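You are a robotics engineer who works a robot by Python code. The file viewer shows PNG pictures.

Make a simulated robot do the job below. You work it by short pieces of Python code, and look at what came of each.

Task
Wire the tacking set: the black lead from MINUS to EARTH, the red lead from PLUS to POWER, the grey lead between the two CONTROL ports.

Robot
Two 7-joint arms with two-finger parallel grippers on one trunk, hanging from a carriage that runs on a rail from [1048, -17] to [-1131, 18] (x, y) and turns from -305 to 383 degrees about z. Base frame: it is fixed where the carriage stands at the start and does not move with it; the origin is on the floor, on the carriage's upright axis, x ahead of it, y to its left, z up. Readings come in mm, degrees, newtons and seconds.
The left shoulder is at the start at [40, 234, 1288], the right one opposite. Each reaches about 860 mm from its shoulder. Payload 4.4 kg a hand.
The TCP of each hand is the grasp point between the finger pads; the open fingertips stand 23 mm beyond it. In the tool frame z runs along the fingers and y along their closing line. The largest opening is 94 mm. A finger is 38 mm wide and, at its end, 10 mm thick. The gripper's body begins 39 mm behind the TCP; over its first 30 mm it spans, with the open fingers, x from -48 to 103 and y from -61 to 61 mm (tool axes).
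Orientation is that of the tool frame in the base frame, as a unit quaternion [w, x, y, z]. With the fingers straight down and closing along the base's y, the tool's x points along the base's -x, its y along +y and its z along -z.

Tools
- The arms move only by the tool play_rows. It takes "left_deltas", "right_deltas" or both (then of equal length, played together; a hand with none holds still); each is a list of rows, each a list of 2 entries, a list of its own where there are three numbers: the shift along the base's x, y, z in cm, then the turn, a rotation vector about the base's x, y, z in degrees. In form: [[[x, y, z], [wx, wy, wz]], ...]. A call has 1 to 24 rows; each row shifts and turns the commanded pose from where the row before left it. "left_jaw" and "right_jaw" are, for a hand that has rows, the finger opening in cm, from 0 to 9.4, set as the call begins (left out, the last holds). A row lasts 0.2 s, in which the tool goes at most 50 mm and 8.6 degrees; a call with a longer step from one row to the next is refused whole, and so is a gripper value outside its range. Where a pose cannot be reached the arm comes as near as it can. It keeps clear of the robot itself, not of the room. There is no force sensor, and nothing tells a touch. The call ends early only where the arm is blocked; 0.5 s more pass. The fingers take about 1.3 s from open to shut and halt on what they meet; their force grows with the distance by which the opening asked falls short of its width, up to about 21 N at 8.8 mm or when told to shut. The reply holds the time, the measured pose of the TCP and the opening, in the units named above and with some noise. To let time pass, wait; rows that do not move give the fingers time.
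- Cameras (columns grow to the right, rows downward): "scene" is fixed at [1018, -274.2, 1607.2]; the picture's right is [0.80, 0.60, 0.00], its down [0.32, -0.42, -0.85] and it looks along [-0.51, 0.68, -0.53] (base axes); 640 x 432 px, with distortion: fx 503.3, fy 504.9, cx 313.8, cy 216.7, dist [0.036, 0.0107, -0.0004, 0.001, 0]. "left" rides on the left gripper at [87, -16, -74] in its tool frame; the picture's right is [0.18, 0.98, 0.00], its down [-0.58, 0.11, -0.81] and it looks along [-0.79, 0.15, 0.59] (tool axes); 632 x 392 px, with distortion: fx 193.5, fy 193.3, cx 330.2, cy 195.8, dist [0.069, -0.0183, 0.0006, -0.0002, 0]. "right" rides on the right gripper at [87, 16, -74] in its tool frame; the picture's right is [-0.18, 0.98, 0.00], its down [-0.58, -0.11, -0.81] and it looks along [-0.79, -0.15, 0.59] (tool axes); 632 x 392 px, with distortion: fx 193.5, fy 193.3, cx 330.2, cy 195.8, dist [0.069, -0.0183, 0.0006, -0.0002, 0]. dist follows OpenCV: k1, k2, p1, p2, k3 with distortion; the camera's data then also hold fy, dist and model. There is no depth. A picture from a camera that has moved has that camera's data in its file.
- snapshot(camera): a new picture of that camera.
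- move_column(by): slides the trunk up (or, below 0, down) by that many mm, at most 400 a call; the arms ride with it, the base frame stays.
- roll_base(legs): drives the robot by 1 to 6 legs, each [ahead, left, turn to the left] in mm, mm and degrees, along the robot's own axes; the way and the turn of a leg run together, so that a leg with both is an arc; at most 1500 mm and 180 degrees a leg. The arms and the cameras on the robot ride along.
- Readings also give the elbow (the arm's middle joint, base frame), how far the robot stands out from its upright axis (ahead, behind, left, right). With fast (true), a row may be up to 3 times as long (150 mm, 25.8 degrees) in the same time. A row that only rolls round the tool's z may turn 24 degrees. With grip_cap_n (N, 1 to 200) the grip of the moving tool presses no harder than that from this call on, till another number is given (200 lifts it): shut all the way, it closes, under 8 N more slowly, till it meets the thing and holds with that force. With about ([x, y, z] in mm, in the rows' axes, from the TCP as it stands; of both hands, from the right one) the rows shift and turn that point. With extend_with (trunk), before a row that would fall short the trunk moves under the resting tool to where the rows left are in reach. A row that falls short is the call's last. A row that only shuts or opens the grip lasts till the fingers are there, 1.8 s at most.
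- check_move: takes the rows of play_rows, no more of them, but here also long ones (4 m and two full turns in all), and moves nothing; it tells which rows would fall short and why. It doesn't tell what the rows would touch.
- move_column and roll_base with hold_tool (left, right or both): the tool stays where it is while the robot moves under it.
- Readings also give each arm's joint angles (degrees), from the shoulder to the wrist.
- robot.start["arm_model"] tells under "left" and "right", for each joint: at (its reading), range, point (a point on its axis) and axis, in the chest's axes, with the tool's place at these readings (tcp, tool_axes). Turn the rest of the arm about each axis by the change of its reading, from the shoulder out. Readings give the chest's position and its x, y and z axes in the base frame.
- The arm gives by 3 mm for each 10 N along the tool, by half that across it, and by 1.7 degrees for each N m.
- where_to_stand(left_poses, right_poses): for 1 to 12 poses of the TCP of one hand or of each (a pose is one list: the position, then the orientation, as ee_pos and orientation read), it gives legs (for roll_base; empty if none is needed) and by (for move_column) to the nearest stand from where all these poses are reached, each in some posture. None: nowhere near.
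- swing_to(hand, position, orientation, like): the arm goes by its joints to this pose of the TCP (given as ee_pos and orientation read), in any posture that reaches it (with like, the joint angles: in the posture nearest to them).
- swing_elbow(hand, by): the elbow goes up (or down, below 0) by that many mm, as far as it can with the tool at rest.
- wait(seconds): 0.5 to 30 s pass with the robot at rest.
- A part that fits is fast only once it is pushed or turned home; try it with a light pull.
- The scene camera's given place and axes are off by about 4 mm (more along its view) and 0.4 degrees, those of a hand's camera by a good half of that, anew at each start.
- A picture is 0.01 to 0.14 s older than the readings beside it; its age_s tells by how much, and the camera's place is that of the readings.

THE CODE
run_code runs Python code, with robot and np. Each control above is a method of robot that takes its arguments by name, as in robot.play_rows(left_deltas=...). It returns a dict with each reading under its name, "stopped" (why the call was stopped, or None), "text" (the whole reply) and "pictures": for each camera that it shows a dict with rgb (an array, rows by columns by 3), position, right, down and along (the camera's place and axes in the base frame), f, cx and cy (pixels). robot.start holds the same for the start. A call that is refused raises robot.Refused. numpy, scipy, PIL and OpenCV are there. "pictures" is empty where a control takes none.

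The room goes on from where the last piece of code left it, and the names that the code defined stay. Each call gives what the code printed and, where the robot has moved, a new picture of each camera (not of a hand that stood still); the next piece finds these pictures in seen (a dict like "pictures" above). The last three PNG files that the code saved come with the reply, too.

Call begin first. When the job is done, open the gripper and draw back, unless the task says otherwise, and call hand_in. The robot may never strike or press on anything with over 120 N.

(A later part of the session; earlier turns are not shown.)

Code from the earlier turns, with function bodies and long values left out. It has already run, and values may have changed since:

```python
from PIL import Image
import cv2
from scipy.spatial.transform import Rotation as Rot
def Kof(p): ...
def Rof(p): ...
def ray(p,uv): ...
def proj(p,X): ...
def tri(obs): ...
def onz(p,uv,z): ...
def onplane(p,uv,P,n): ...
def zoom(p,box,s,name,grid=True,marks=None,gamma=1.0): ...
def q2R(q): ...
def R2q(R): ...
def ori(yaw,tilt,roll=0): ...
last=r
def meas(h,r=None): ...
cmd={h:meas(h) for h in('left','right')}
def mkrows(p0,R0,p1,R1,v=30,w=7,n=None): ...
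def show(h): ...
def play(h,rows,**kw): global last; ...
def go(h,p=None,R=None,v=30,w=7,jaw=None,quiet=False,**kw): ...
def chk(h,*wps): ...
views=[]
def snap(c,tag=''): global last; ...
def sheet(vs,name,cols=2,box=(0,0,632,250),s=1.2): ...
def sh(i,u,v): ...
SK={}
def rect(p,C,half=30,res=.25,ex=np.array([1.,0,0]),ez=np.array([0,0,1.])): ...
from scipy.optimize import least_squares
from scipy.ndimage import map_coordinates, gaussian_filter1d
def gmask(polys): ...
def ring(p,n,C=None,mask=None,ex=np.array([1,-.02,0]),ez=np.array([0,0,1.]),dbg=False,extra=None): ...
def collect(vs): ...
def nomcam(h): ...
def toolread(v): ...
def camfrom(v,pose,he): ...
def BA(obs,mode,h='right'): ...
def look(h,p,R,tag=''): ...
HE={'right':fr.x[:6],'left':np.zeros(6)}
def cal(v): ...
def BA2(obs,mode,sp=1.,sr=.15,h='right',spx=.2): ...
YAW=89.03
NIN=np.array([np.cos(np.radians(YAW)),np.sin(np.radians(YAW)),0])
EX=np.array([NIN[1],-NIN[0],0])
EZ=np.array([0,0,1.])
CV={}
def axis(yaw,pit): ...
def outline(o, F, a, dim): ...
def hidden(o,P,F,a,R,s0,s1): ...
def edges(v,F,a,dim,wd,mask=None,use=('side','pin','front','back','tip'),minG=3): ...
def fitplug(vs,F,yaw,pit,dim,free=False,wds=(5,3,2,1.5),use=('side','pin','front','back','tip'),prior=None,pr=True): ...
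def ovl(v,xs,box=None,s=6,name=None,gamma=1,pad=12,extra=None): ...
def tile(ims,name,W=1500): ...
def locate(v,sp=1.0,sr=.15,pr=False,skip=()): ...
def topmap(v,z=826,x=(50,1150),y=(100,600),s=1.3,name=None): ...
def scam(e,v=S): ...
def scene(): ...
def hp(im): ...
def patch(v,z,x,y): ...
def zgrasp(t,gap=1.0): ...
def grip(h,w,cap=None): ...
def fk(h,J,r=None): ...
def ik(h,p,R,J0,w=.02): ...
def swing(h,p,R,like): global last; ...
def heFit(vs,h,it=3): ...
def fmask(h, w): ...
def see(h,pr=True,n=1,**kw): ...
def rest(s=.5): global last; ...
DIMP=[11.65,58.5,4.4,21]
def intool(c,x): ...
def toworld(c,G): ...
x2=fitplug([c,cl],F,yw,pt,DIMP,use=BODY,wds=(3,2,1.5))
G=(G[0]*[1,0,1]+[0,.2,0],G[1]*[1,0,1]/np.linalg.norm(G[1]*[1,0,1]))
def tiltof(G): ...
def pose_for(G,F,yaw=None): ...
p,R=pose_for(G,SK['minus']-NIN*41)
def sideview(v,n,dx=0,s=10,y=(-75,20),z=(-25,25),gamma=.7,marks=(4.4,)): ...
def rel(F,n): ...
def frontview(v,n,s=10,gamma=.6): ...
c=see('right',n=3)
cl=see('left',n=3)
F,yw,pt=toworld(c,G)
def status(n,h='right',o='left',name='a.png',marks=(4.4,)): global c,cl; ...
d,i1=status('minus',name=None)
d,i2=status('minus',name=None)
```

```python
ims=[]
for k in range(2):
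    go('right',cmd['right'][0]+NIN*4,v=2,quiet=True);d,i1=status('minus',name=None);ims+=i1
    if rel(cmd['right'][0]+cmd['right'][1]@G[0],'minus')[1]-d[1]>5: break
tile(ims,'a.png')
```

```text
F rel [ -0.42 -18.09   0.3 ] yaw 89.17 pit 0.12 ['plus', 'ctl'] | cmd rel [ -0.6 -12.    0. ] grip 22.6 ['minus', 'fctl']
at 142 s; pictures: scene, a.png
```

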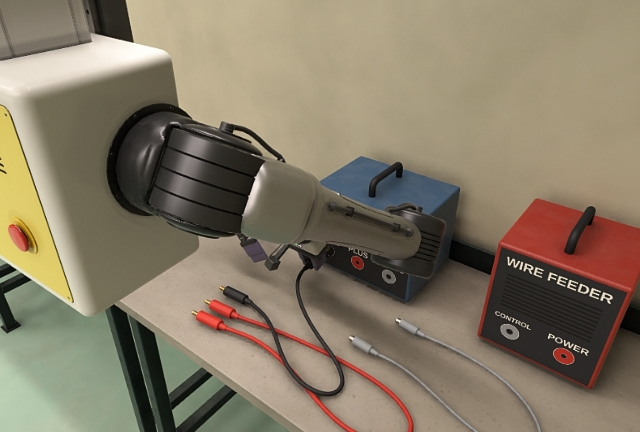

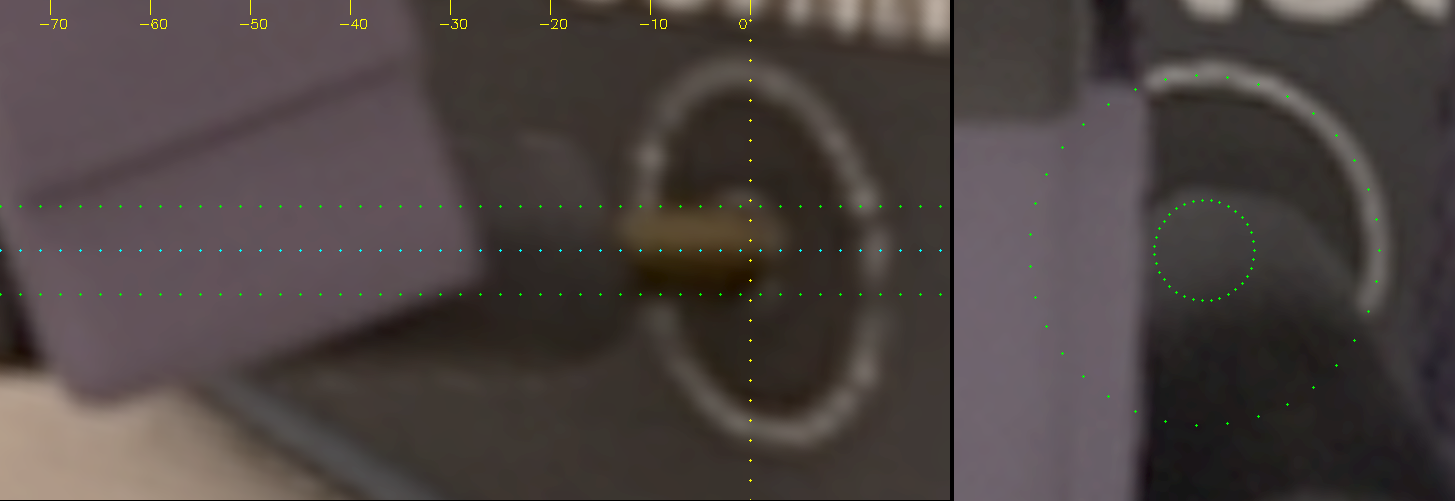

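```python
cb,clb=c,cl
go('right',cmd['right'][0]-NIN*13,v=4,quiet=True);d,i1=status('minus',name=None)
def pred(c,dim=None): F,yw,pt=toworld(c,G);return np.r_[F,yw,pt,DIMP if dim is None else dim]
B=(285,115,375,215)
tile([ovl(cb,[pred(cb)],box=B,s=8,gamma=.5),ovl(c,[pred(c)],box=B,s=8,gamma=.5)]+i1,'a.png')
zoom(clb,(0,0,632,392),2,'b.png',gamma=.8);
```

```text
F rel [ -0.08 -25.02  -0.84] yaw 89.1 pit 0.33 ['plus', 'ctl'] | cmd rel [ -0.6 -25.    0. ] grip 22.6 ['minus']
at 143 s; pictures: scene, right, a.png, b.png
```

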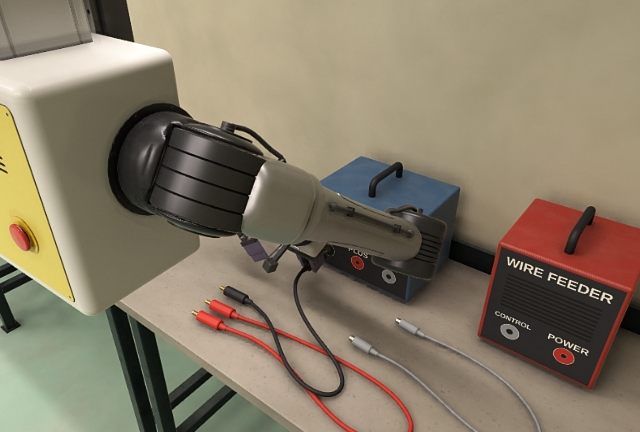

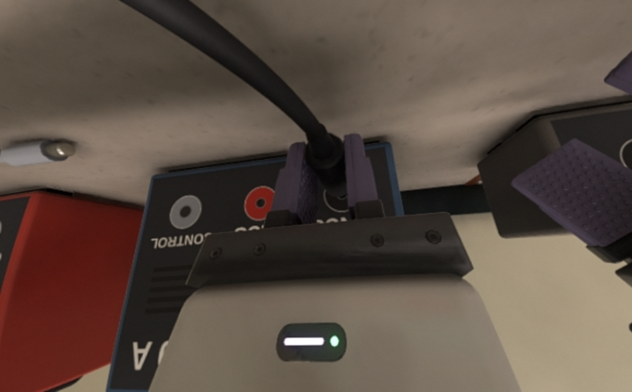

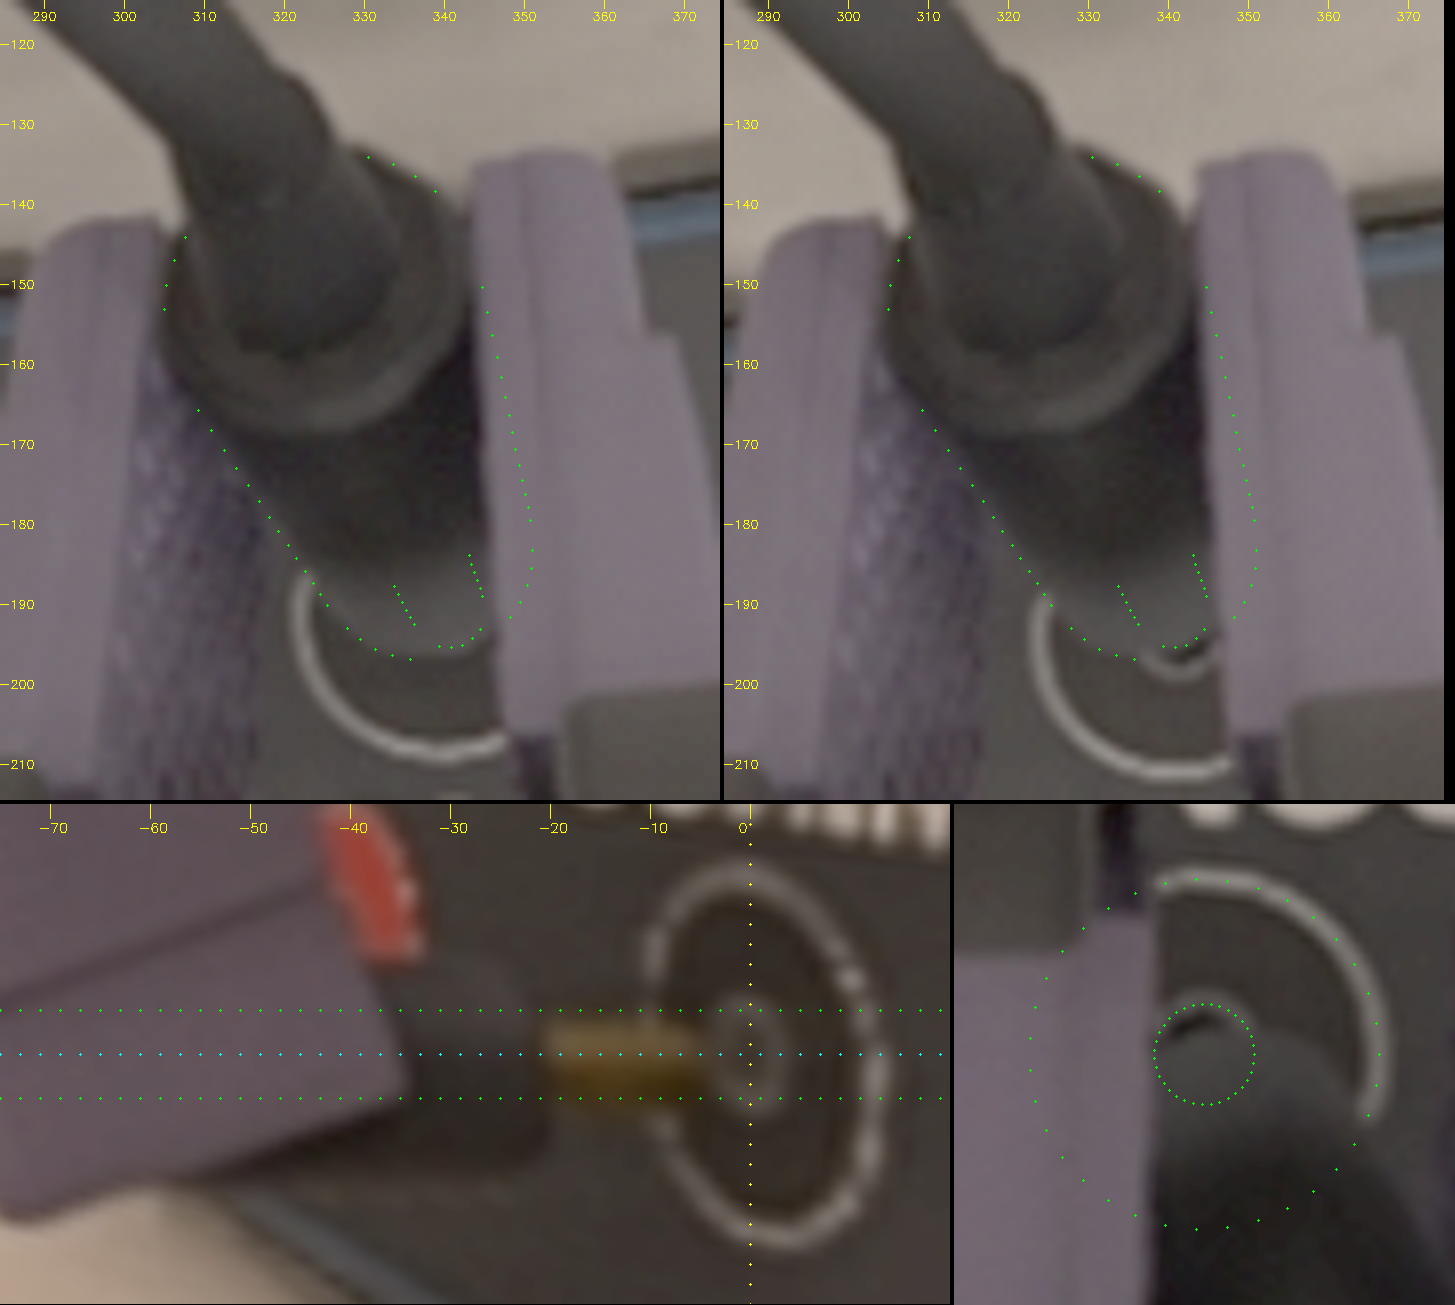

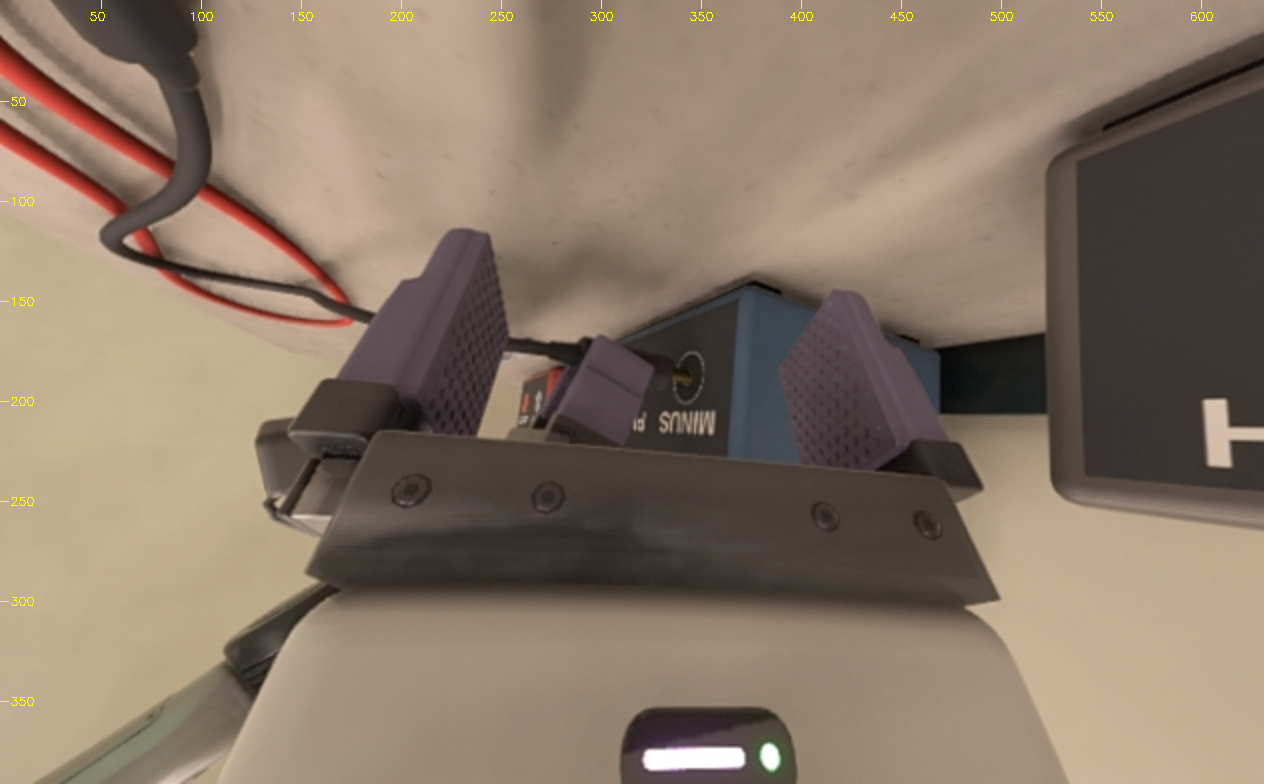

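```python
def fv(v,n,s=16,half=20,gamma=.55):
    return (255*(rect(v,SK[n],half=half,res=1/s,ex=EX)/255.)**gamma).astype(np.uint8)
def relo(i):
    v=views[i]; 
    return locate(v)
tile([fv(relo(55),'earth'),fv(relo(45),'earth'),fv(relo(44),'earth'),fv(CV[18],'plus')],'a.png')
print(last['text'])
```

```text
time: 143.3
left_ee_pos: [314.9, 454.4, 906.4]
left_orientation: [0.253, -0.168, 0.952, 0.044]
left_grip_width: 94.0
left_joint angles: [32.8, 32.0, -61.7, 98.6, 53.0, -60.1, -19.0]
left_elbow: [-10.3, 222.0, 1076.5]
right_ee_pos: [441.6, 472.0, 894.4]
right_orientation: [0.127, -0.69, 0.701, 0.124]
right_grip_width: 22.6
right_joint angles: [55.6, 21.9, -95.2, 94.6, -145.2, 73.6, -93.7]
right_elbow: [741.6, 334.3, 1142.4]
trunk travel left (down, up): [-485.0, 285.0]
robot x, y, heading: [403.6, -4.5, 91.4]
stands out: [526.0, 94.0, 490.0, 412.0]
chest position: [404.8, -5.7, 1347.7]
chest axes: [[-0.0227, 0.9997, 0.0], [-0.9997, -0.0227, 0.0], [0.0, 0.0, 1.0]]
at 143 s; pictures: a.png
```

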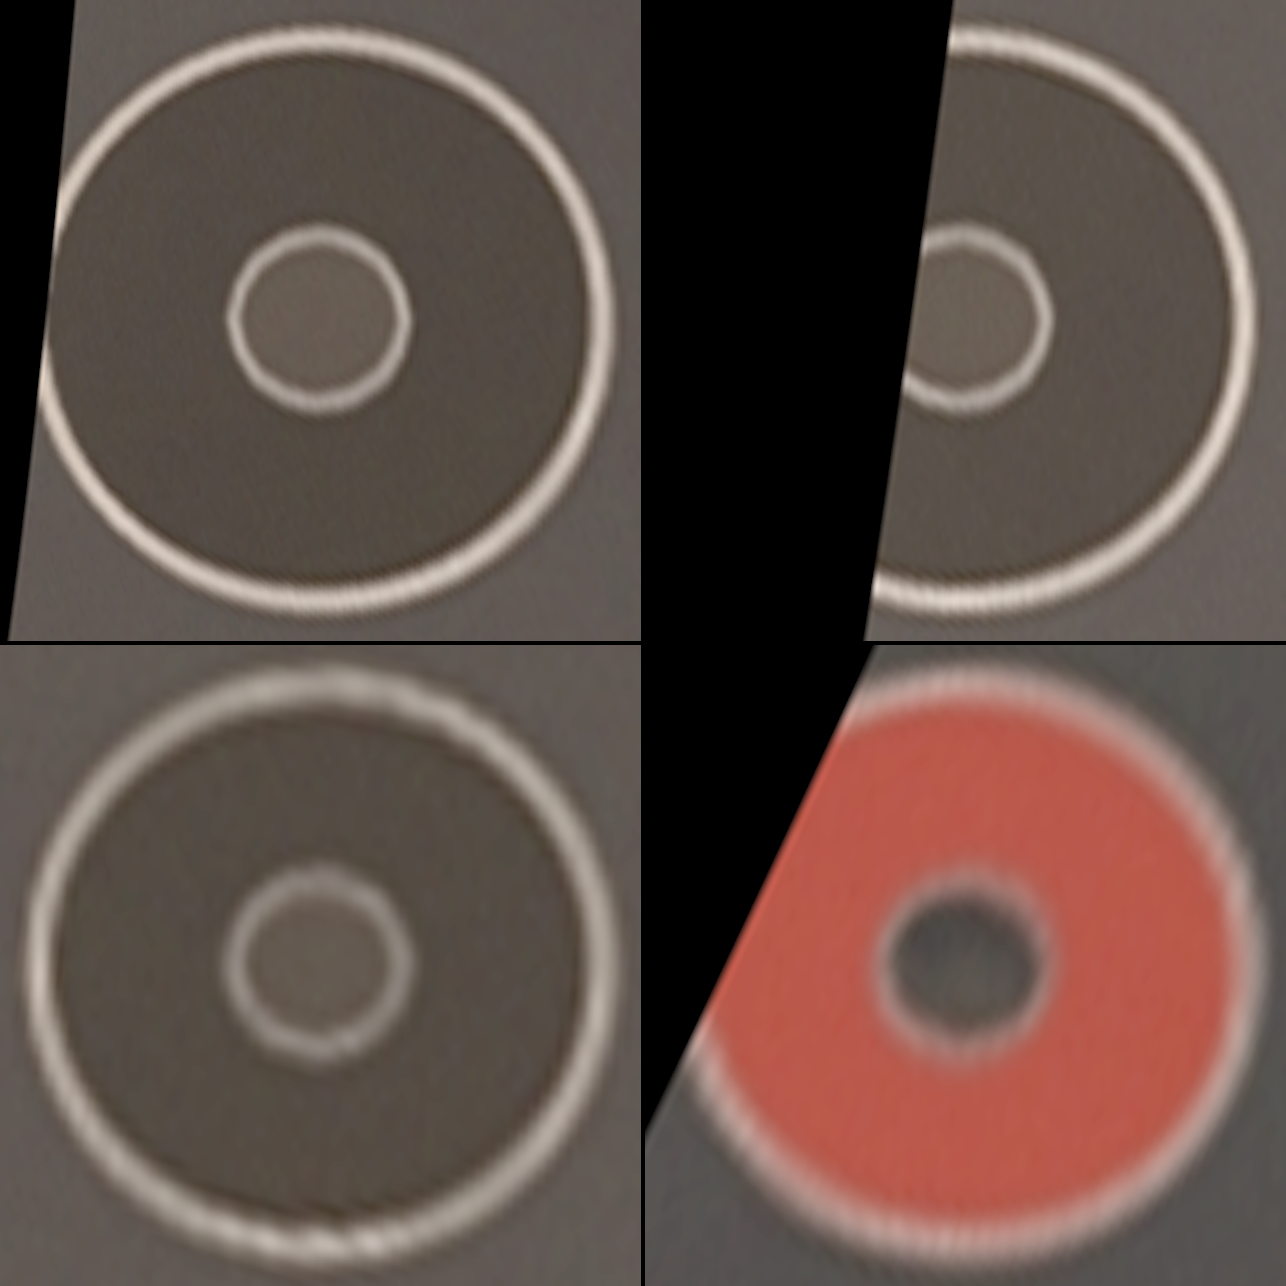

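```python
def at(n,dx,dy,dz,h='right',v=3,**kw):
    R=cmd[h][1];go(h,SK[n]+dx*EX+dy*NIN+dz*EZ-R@G[0],v=v,quiet=True,**kw)
ims=[]
at('minus',-.6,-25,4.5);d,i1=status('minus',name=None)
for y in(-21,-18.5,-16.5):
    at('minus',-.6,y,4.5,v=2);d,i1=status('minus',name=None);ims.append(i1[0][100:400,300:])
at('minus',-.6,-25,4.5)
tile(ims,'a.png')
```

```text
F rel [ -0.1  -25.12   3.63] yaw 89.14 pit 0.29 ['plus', 'ctl'] | cmd rel [ -0.6 -25.    4.5] grip 22.6 ['minus', 'plus']
F rel [ -0.48 -21.9    4.39] yaw 89.1 pit 0.26 ['plus', 'ctl'] | cmd rel [ -0.6 -21.    4.5] grip 22.6 ['minus']
F rel [ -0.58 -19.6    3.73] yaw 89.02 pit 0.16 ['plus', 'ctl'] | cmd rel [ -0.6 -18.5   4.5] grip 22.6 ['minus']
F rel [ -0.76 -20.01   3.71] yaw 89.13 pit 0.03 ['plus', 'ctl'] | cmd rel [ -0.6 -16.5   4.5] grip 22.6 ['minus']
at 149 s; pictures: scene, right, a.png
```

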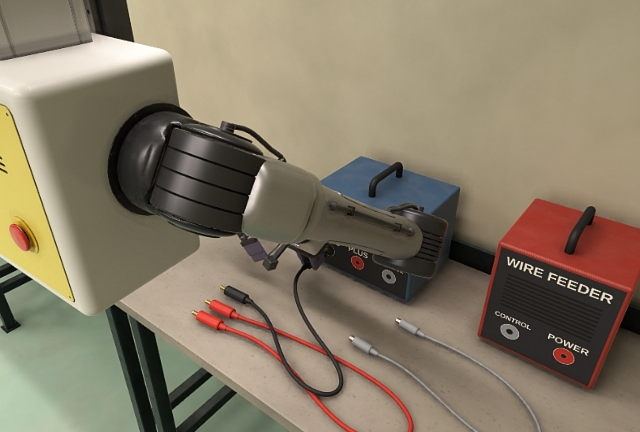

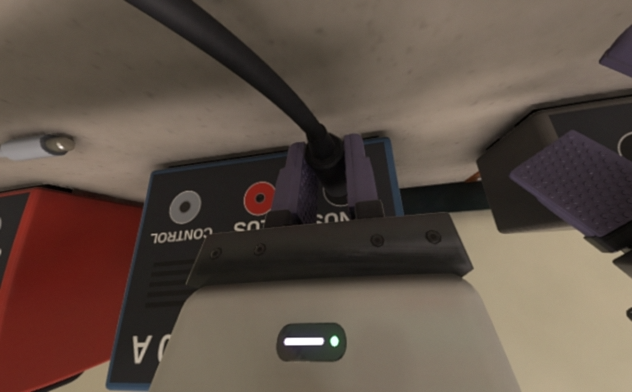

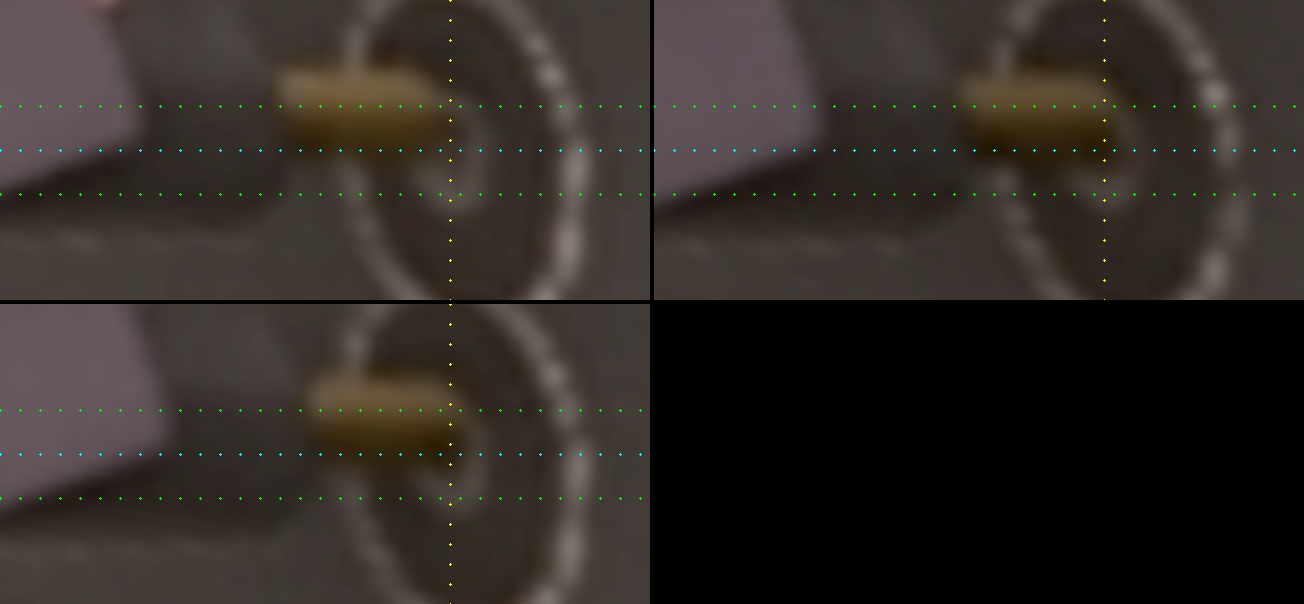

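```python
def plugmask(v,x,grow=1.0):
    F,a=x[:3],axis(*x[3:5]);e1=np.cross(a,EZ);e1/=np.linalg.norm(e1);e2=np.cross(a,e1);m=np.zeros(v['rgb'].shape[:2],np.uint8)
    th=np.linspace(0,2*np.pi,24);C=np.outer(np.cos(th),e1)+np.outer(np.sin(th),e2)
    for R,s0,s1 in[(x[5],-x[6],0),(x[7],0,max(0,min(x[8],(SK['minus']-F)@NIN)))]:
        cv2.fillConvexPoly(m,cv2.convexHull(np.round(proj(v,np.vstack([F+s0*a+(R+grow)*C,F+s1*a+(R+grow)*C]))).astype(np.int32)),1)
    return m
def ringpts(v,n,mask):
    im=v['rgb'].astype(float);blk=n in('minus','earth');g=im[...,0] if n in('plus','pow') else im.mean(2)
    th=np.linspace(0,2*np.pi,120,endpoint=False);D=np.outer(np.cos(th),EX)+np.outer(np.sin(th),EZ);rr=np.arange(15.5,20.5,.05)
    uv=proj(v,(SK[n]+D[:,None,:]*rr[None,:,None]).reshape(-1,3)).reshape(120,len(rr),2)
    ok=map_coordinates(mask,[uv[...,1],uv[...,0]],order=0,mode='constant',cval=1)[:,20:].max(1)==0
    pr=map_coordinates(g,[uv[...,1],uv[...,0]],order=3,mode='nearest')
    s=gaussian_filter1d(pr,6,axis=1,mode='nearest') if blk else -gaussian_filter1d(pr,6,axis=1,order=1,mode='nearest')
    k=s.argmax(1);ok&=(k>3)&(k<len(rr)-4)
    return uv[np.arange(120),k][ok]
def fine(c,n,dim,h='right',pr=False):
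    # resection using the whole rings plus the visible arc of the target ring
    m=c['mask']|plugmask(c,pred(c,dim));O=[]
    for k in SK:
        if k==n: continue
        o=ring(c,k,mask=m,ex=EX)
        if o and o['inl']>=45 and 17<o['r']<19.5 and np.linalg.norm(o['d'])<3: O.append((k,o))
    pts=ringpts(c,n,m);p0,R0=c['tool'];pr0,Rr0=toolread(c);r0=17.5 if n in('minus','earth') else 18.25
    nn=cv2.undistortPoints(pts.reshape(-1,1,2),Kof(c),np.array(c['dist'])).reshape(-1,2) if len(pts) else np.zeros((0,2));nn=np.c_[nn,np.ones(len(nn))]
    def pose(e): return p0+e[:3],Rot.from_rotvec(np.radians(e[3:6])).as_matrix()@R0
    def res(e):
        p,R=pose(e);q=camfrom(c,(p,R),HE[h]);d=nn@Rof(q).T;X=q['position']+d*(((SK[n]-q['position'])@NIN)/(d@NIN))[:,None]
        return np.concatenate([(np.linalg.norm(X-SK[n],axis=1)-r0-e[6])/.25,[e[6]/.08]]+[(proj(q,SK[k])[0]-o['uv'])/(.12 if o['inl']>60 else .3) for k,o in O]+[(p-pr0)/1.,np.degrees(Rot.from_matrix(R@Rr0.T).as_rotvec())/.12])
    f=least_squares(res,np.zeros(7),loss='soft_l1',f_scale=1.5);q=camfrom(c,pose(f.x),HE[h]);q['tool']=pose(f.x);q['rings']=[k for k,_ in O]+[len(pts)]
    return q
def status(n,h='right',o='left',name='a.png',dim=None):
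    global c,cl
    dim=DIMP if dim is None else dim
    rest();c=fine(see(h,n=2,pr=False),n,dim,h);ims=[frontview(c,n)]
    if o: cl=see(o,n=2,pr=False);ims=[sideview(cl,n,0,marks=(dim[2],))]+ims
    F,yw,pt=toworld(c,G);d=rel(F,n);print('F rel',d,'yaw',round(yw,2),'pit',round(pt,2),c['rings'],'| cmd',rel(cmd[h][0]+cmd[h][1]@G[0],n),'grip',last[h+'_grip_width'])
    if name: tile(ims,name)
    return d,ims
for q in(cb,): F=toworld(fine(q,'minus',DIMP),G)[0];print('blocked try',rel(F,'minus'))
ims=[]
for dx,dz in[(-1.4,0),(-.5,-1),(.5,0),(-.5,1.2)]:
    at('minus',dx,-23,dz);at('minus',dx,-15,dz,v=2);d,i1=status('minus',name=None);ims.append(i1[0][100:400,300:])
    if d[1]>-17: break
    at('minus',dx,-23,dz)
tile(ims,'a.png')
```

```text
blocked try [ -0.32 -18.32   0.2 ]
F rel [ -1.43 -18.68  -0.04] yaw 89.26 pit 0.18 ['ctl', 23] | cmd [ -1.4 -15.    0. ] grip 22.6
F rel [ -0.21 -19.42  -2.01] yaw 88.92 pit 0.13 ['ctl', 26] | cmd [ -0.5 -15.   -1. ] grip 22.6
F rel [ -0.28 -19.63  -0.37] yaw 89.4 pit 0.14 ['ctl', 24] | cmd [  0.5 -15.    0. ] grip 22.6
F rel [ -0.78 -14.71   0.99] yaw 89.3 pit 0.41 ['plus', 'ctl', 23] | cmd [ -0.5 -15.    1.2] grip 22.6
at 161 s; pictures: scene, right, a.png
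```

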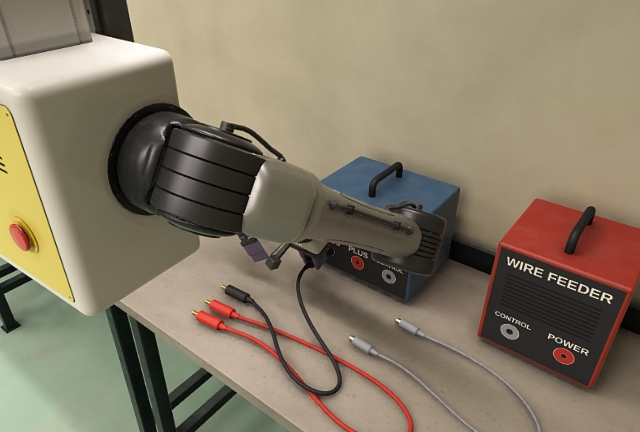

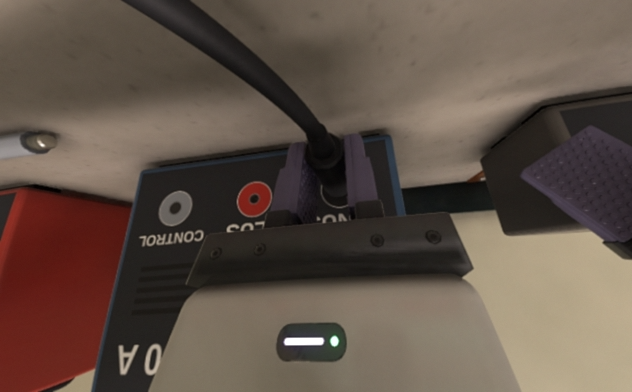

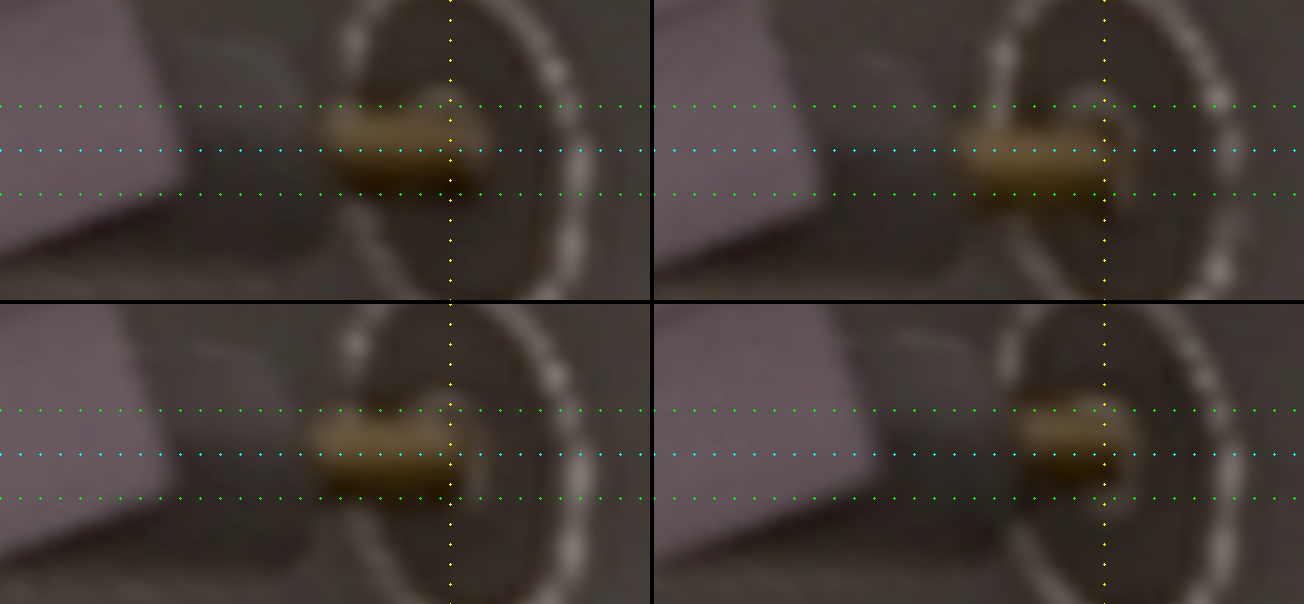

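```python
ims=[]
for y in(-10,-5,-2,1):
    at('minus',-.6,y,1.1,v=2);d,i1=status('minus',name=None);ims.append(i1[0][50:450,300:])
    if y-d[1]>5: break
tile(ims,'a.png')
```

```text
F rel [ -1.   -12.77   1.24] yaw 89.24 pit 0.07 ['plus', 'ctl', 22] | cmd [ -0.6 -10.    1.1] grip 22.6
F rel [-0.92 -7.54  1.1 ] yaw 89.32 pit 0.31 ['plus', 'ctl', 21] | cmd [-0.6 -5.   1.1] grip 22.6
F rel [-0.95 -6.28  1.06] yaw 89.17 pit 0.25 ['plus', 'ctl', 21] | cmd [-0.6 -2.   1.1] grip 22.6
F rel [-1.03 -6.02  1.22] yaw 89.25 pit 0.2 ['plus', 'ctl', 21] | cmd [-0.6  1.   1.1] grip 22.6
at 166 s; pictures: scene, right, a.png
```

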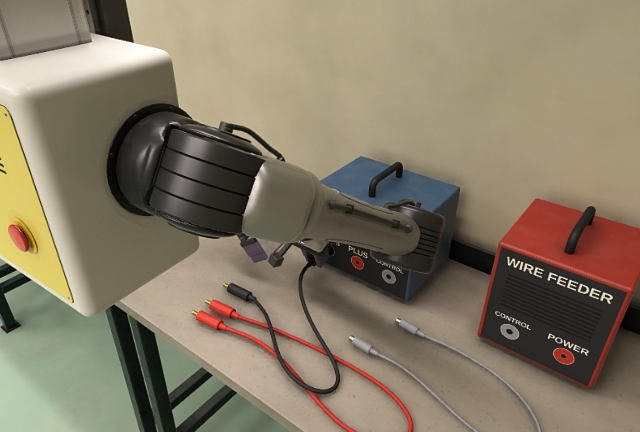

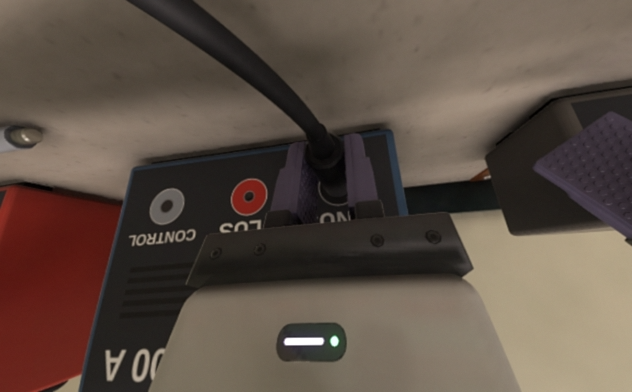

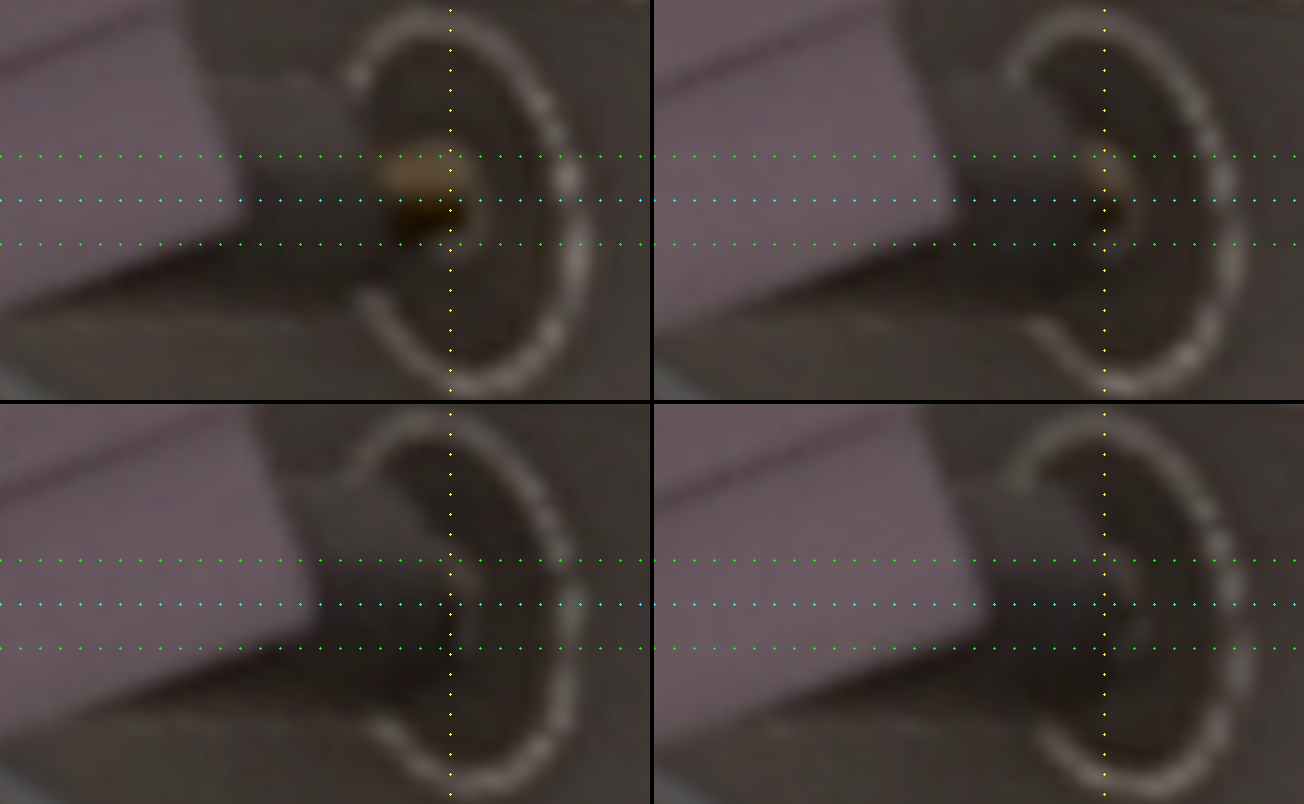

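```python
at('minus',-.8,-4,1.1,v=2)
go('left',[230,455,990],ori(12,55),v=20)
rest();v=snap('left')
Image.fromarray(v['rgb'][::-1,::-1]).resize((1422,882),Image.BICUBIC).save('a.png')
```

```text
left p [228.6 453.  988.9] err [-1.4 -2.  -1.1] rot [0.1  0.13 0.23] grip 94.0 J [27.2, 47.6, -48.9, 103.7, 93.2, -47.2, -55.1] elb [-92.2, 160.5, 1118.8] stop None
at 169 s; pictures: scene, left, a.png
```

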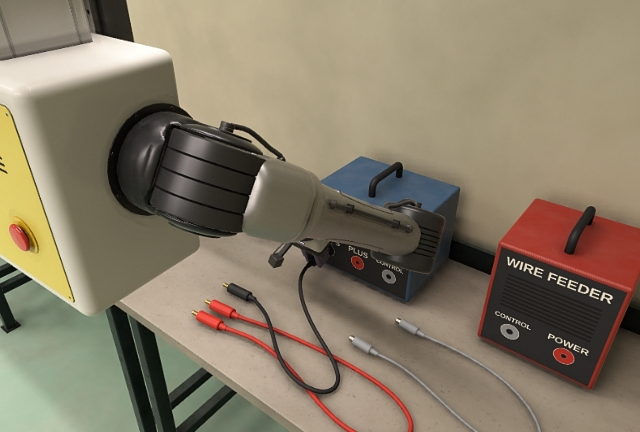

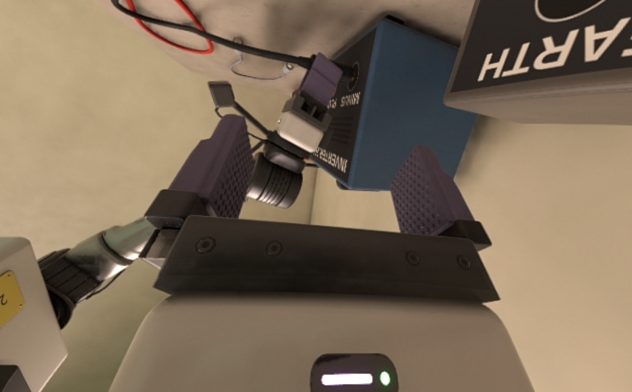

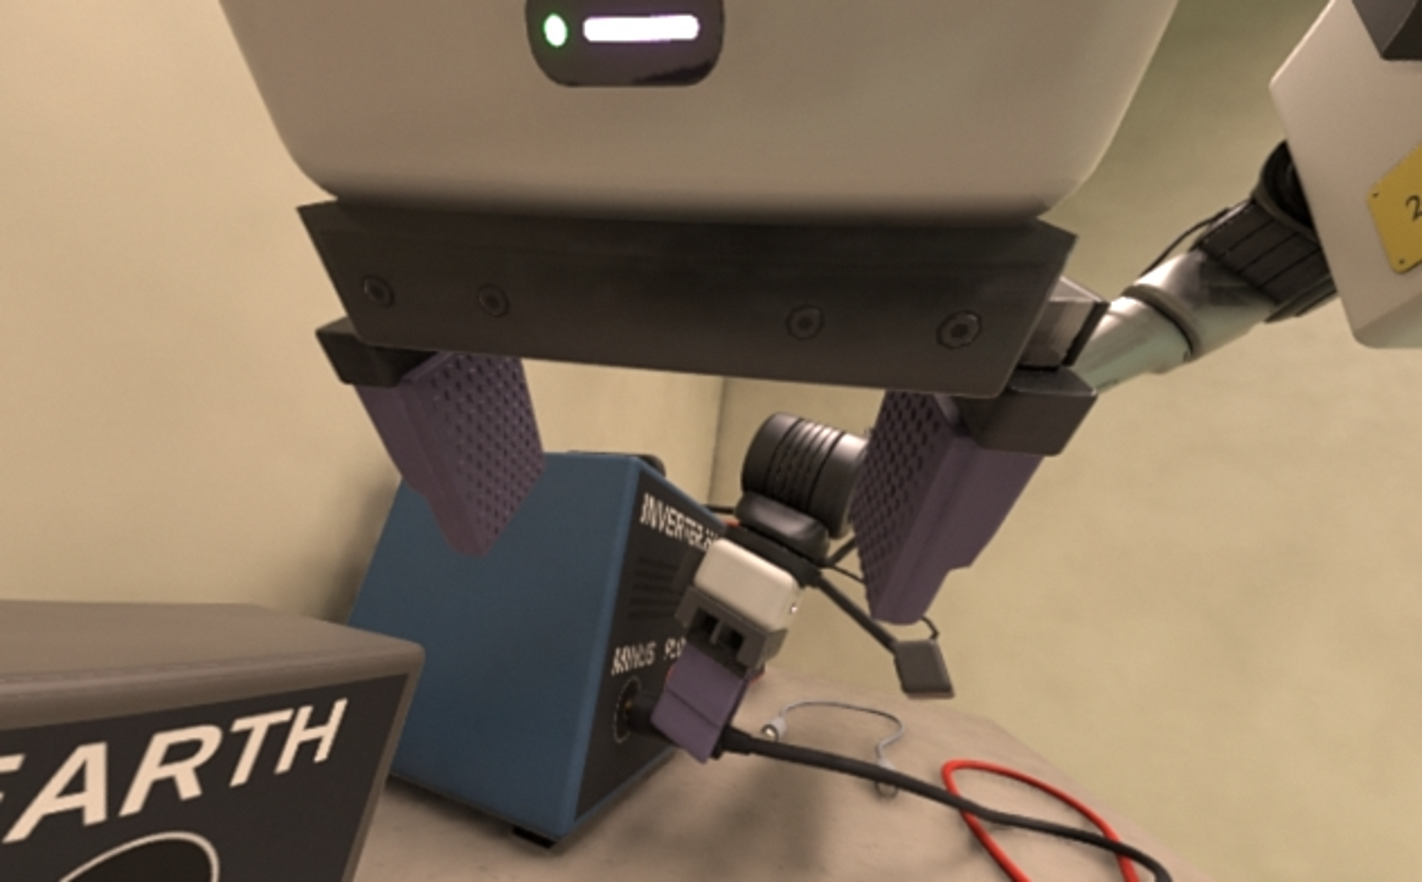

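```python
LIM=[8]
def play(h,rows,**kw):
    global last
    for i in range(0,len(rows),24):
        ch=rows[i:i+24]
        last=robot.play_rows(**{h+'_deltas':ch},**kw)
        p,R=cmd[h]
        for d,w in ch:
            p=p+np.array(d)*10;R=Rot.from_rotvec(np.radians(w)).as_matrix()@R
        cmd[h]=(p,R)
        extra=[l for l in last['text'].split('\n') if not l.startswith(('time','left_','right_','trunk travel','robot x','stands','chest'))]
        if extra: print('TXT',extra)
        if last['stopped'] or np.linalg.norm(meas(h)[0]-p)>LIM[0]:
            print('!!',last['text']); cmd[h]=meas(h); raise RuntimeError('stopped/short')
    return last
go('left',[315,455,905],ori(20,30),v=20)
LIM[0]=16;ims=[]
for y in(1,3,5):
    at('minus',-.9,y,1.1,v=1.5);d,i1=status('minus',name=None);ims+=[i1[0][50:450,300:],ovl(c,[pred(c)],box=B,s=4,gamma=.5)]
    if d[1]>-2: break
tile(ims,'a.png')
```

```text
TXT ["left joints allow a turn about the tool's z of: [240.0, -230.0]"]
left p [316.  452.9 904.2] err [ 1.  -2.1 -0.8] rot [-0.1   0.22  0.24] grip 94.0 J [33.0, 32.1, -62.3, 98.5, 52.8, -59.5, -18.5] elb [-8.3, 216.8, 1076.8] stop None
TXT ["right joints allow a turn about the tool's z of: [290.0, -110.0]"]
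F rel [-1.1  -5.62  1.14] yaw 89.15 pit 0.21 ['plus', 'ctl', 20] | cmd [-0.9  1.   1.1] grip 22.6
TXT ["right joints allow a turn about the tool's z of: [290.0, -110.0]"]
F rel [-1.17 -4.88  1.17] yaw 89.05 pit 0.04 ['plus', 'ctl', 20] | cmd [-0.9  3.   1.1] grip 22.6
TXT ["right joints allow a turn about the tool's z of: [290.0, -110.0]"]
F rel [-1.2 -4.3  0.9] yaw 89.08 pit -0.04 ['plus', 'ctl', 20] | cmd [-0.9  5.   1.1] grip 22.6
at 174 s; pictures: scene, left, a.png
```

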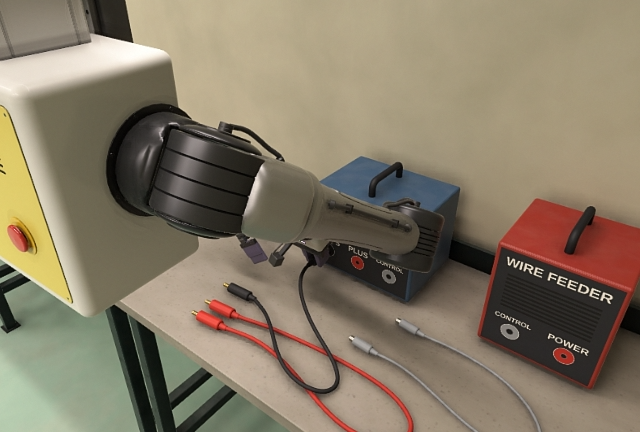

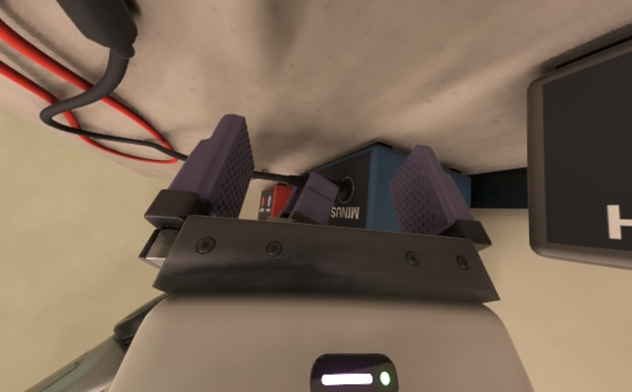

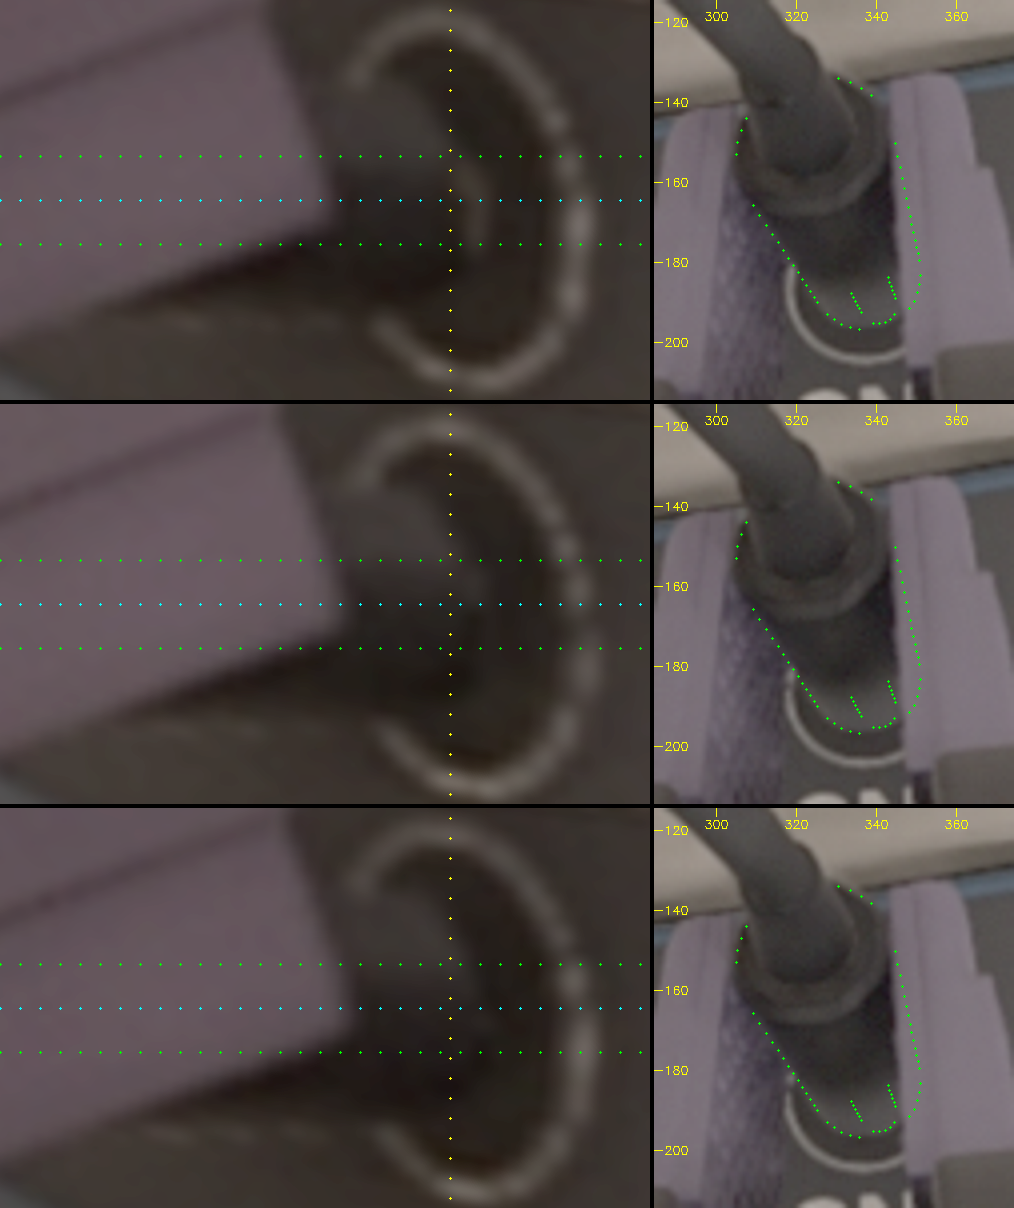

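```python
def play(h,rows,**kw):
    global last
    for i in range(0,len(rows),24):
        ch=rows[i:i+24]
        last=robot.play_rows(**{h+'_deltas':ch},**kw)
        p,R=cmd[h]
        for d,w in ch:
            p=p+np.array(d)*10;R=Rot.from_rotvec(np.radians(w)).as_matrix()@R
        cmd[h]=(p,R)
        extra=[l for l in last['text'].split('\n') if not l.startswith(('time','left','right','trunk travel','robot x','stands','chest'))]
        if extra: print('TXT',extra)
        if last['stopped'] or np.linalg.norm(meas(h)[0]-p)>LIM[0]:
            print('!!',last['text']); cmd[h]=meas(h); raise RuntimeError('stopped/short')
    return last
ims=[]
for y in(7,9):
    at('minus',-.9,y,1.1,v=1.5);d,i1=status('minus',name=None);ims+=[i1[0][50:450,300:],ovl(c,[pred(c)],box=B,s=4,gamma=.5)]
    if d[1]>-1.5: break
tile(ims,'a.png')
```

```text
F rel [-1.41 -0.31  1.05] yaw 89.16 pit -0.15 ['plus', 'ctl', 19] | cmd [-0.9  7.   1.1] grip 22.6
at 176 s; pictures: scene, right, a.png
```

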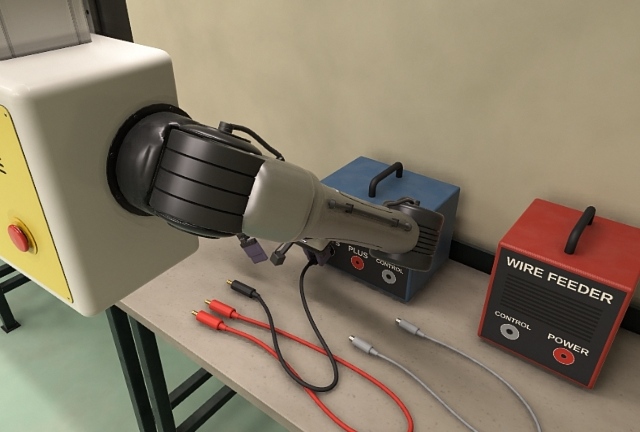

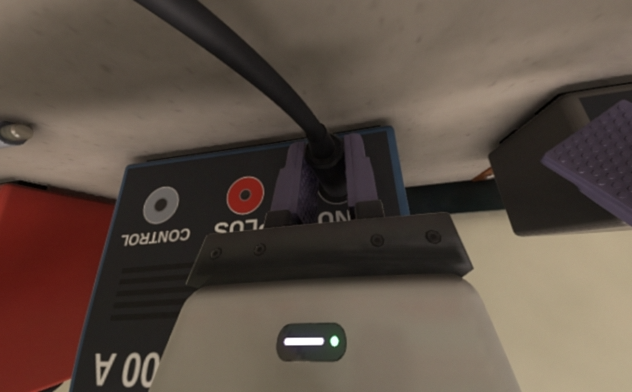

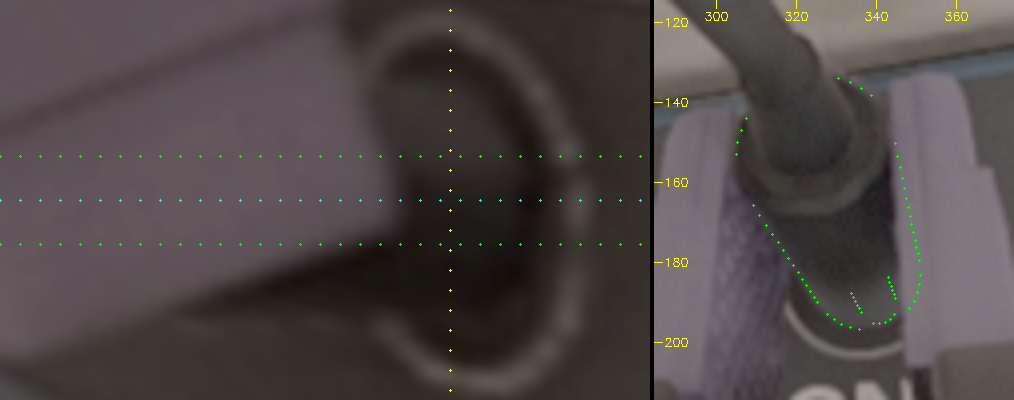

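```python
for y in(1,-4):
    at('minus',-1.1,y,1.1,v=2);d,i1=status('minus',name=None)
at('minus',-1.1,0,1.1,v=2);d,i1=status('minus',name=None)
LIM[0]=8
grip('right',40)
go('right',cmd['right'][0]+[0,-12,45],v=10)
rest();cl=see('left',n=2);c=see('right',n=2)
xs=np.r_[SK['minus'],YAW,0,DIMP]
tile([sideview(cl,'minus'),ovl(c,[xs],s=5,pad=25,gamma=.6)],'a.png')
```

```text
F rel [-1.27  0.    0.9 ] yaw 89.13 pit 0.15 ['plus', 'ctl', 19] | cmd [-1.1  1.   1.1] grip 22.6
F rel [-1.28 -0.16  0.96] yaw 89.29 pit 0.22 ['plus', 'ctl', 19] | cmd [-1.1 -4.   1.1] grip 22.6
F rel [-1.23  0.01  0.92] yaw 89.13 pit 0.17 ['plus', 'ctl', 19] | cmd [-1.1  0.   1.1] grip 22.6
grip 39.6
right p [439.9 486.1 942.3] err [-2.23 -1.28  0.65] rot [ 0.37 -0.06 -0.11] grip 39.6 J [59.6, 22.8, -92.9, 98.2, -140.8, 77.6, -95.0] elb [746.4, 348.1, 1167.1] stop None
105 tool [315.15 453.44 904.17] corr [-0.02  0.5   0.07  0.01  0.01  0.09] ['minus', 'ctl'] cost 0.7
106 tool [441.5  487.19 941.73] corr [ 1.01  0.35  0.24  0.01  0.02 -0.02] ['minus', 'plus', 'ctl'] cost 0.8
at 184 s; pictures: scene, right, a.png
```

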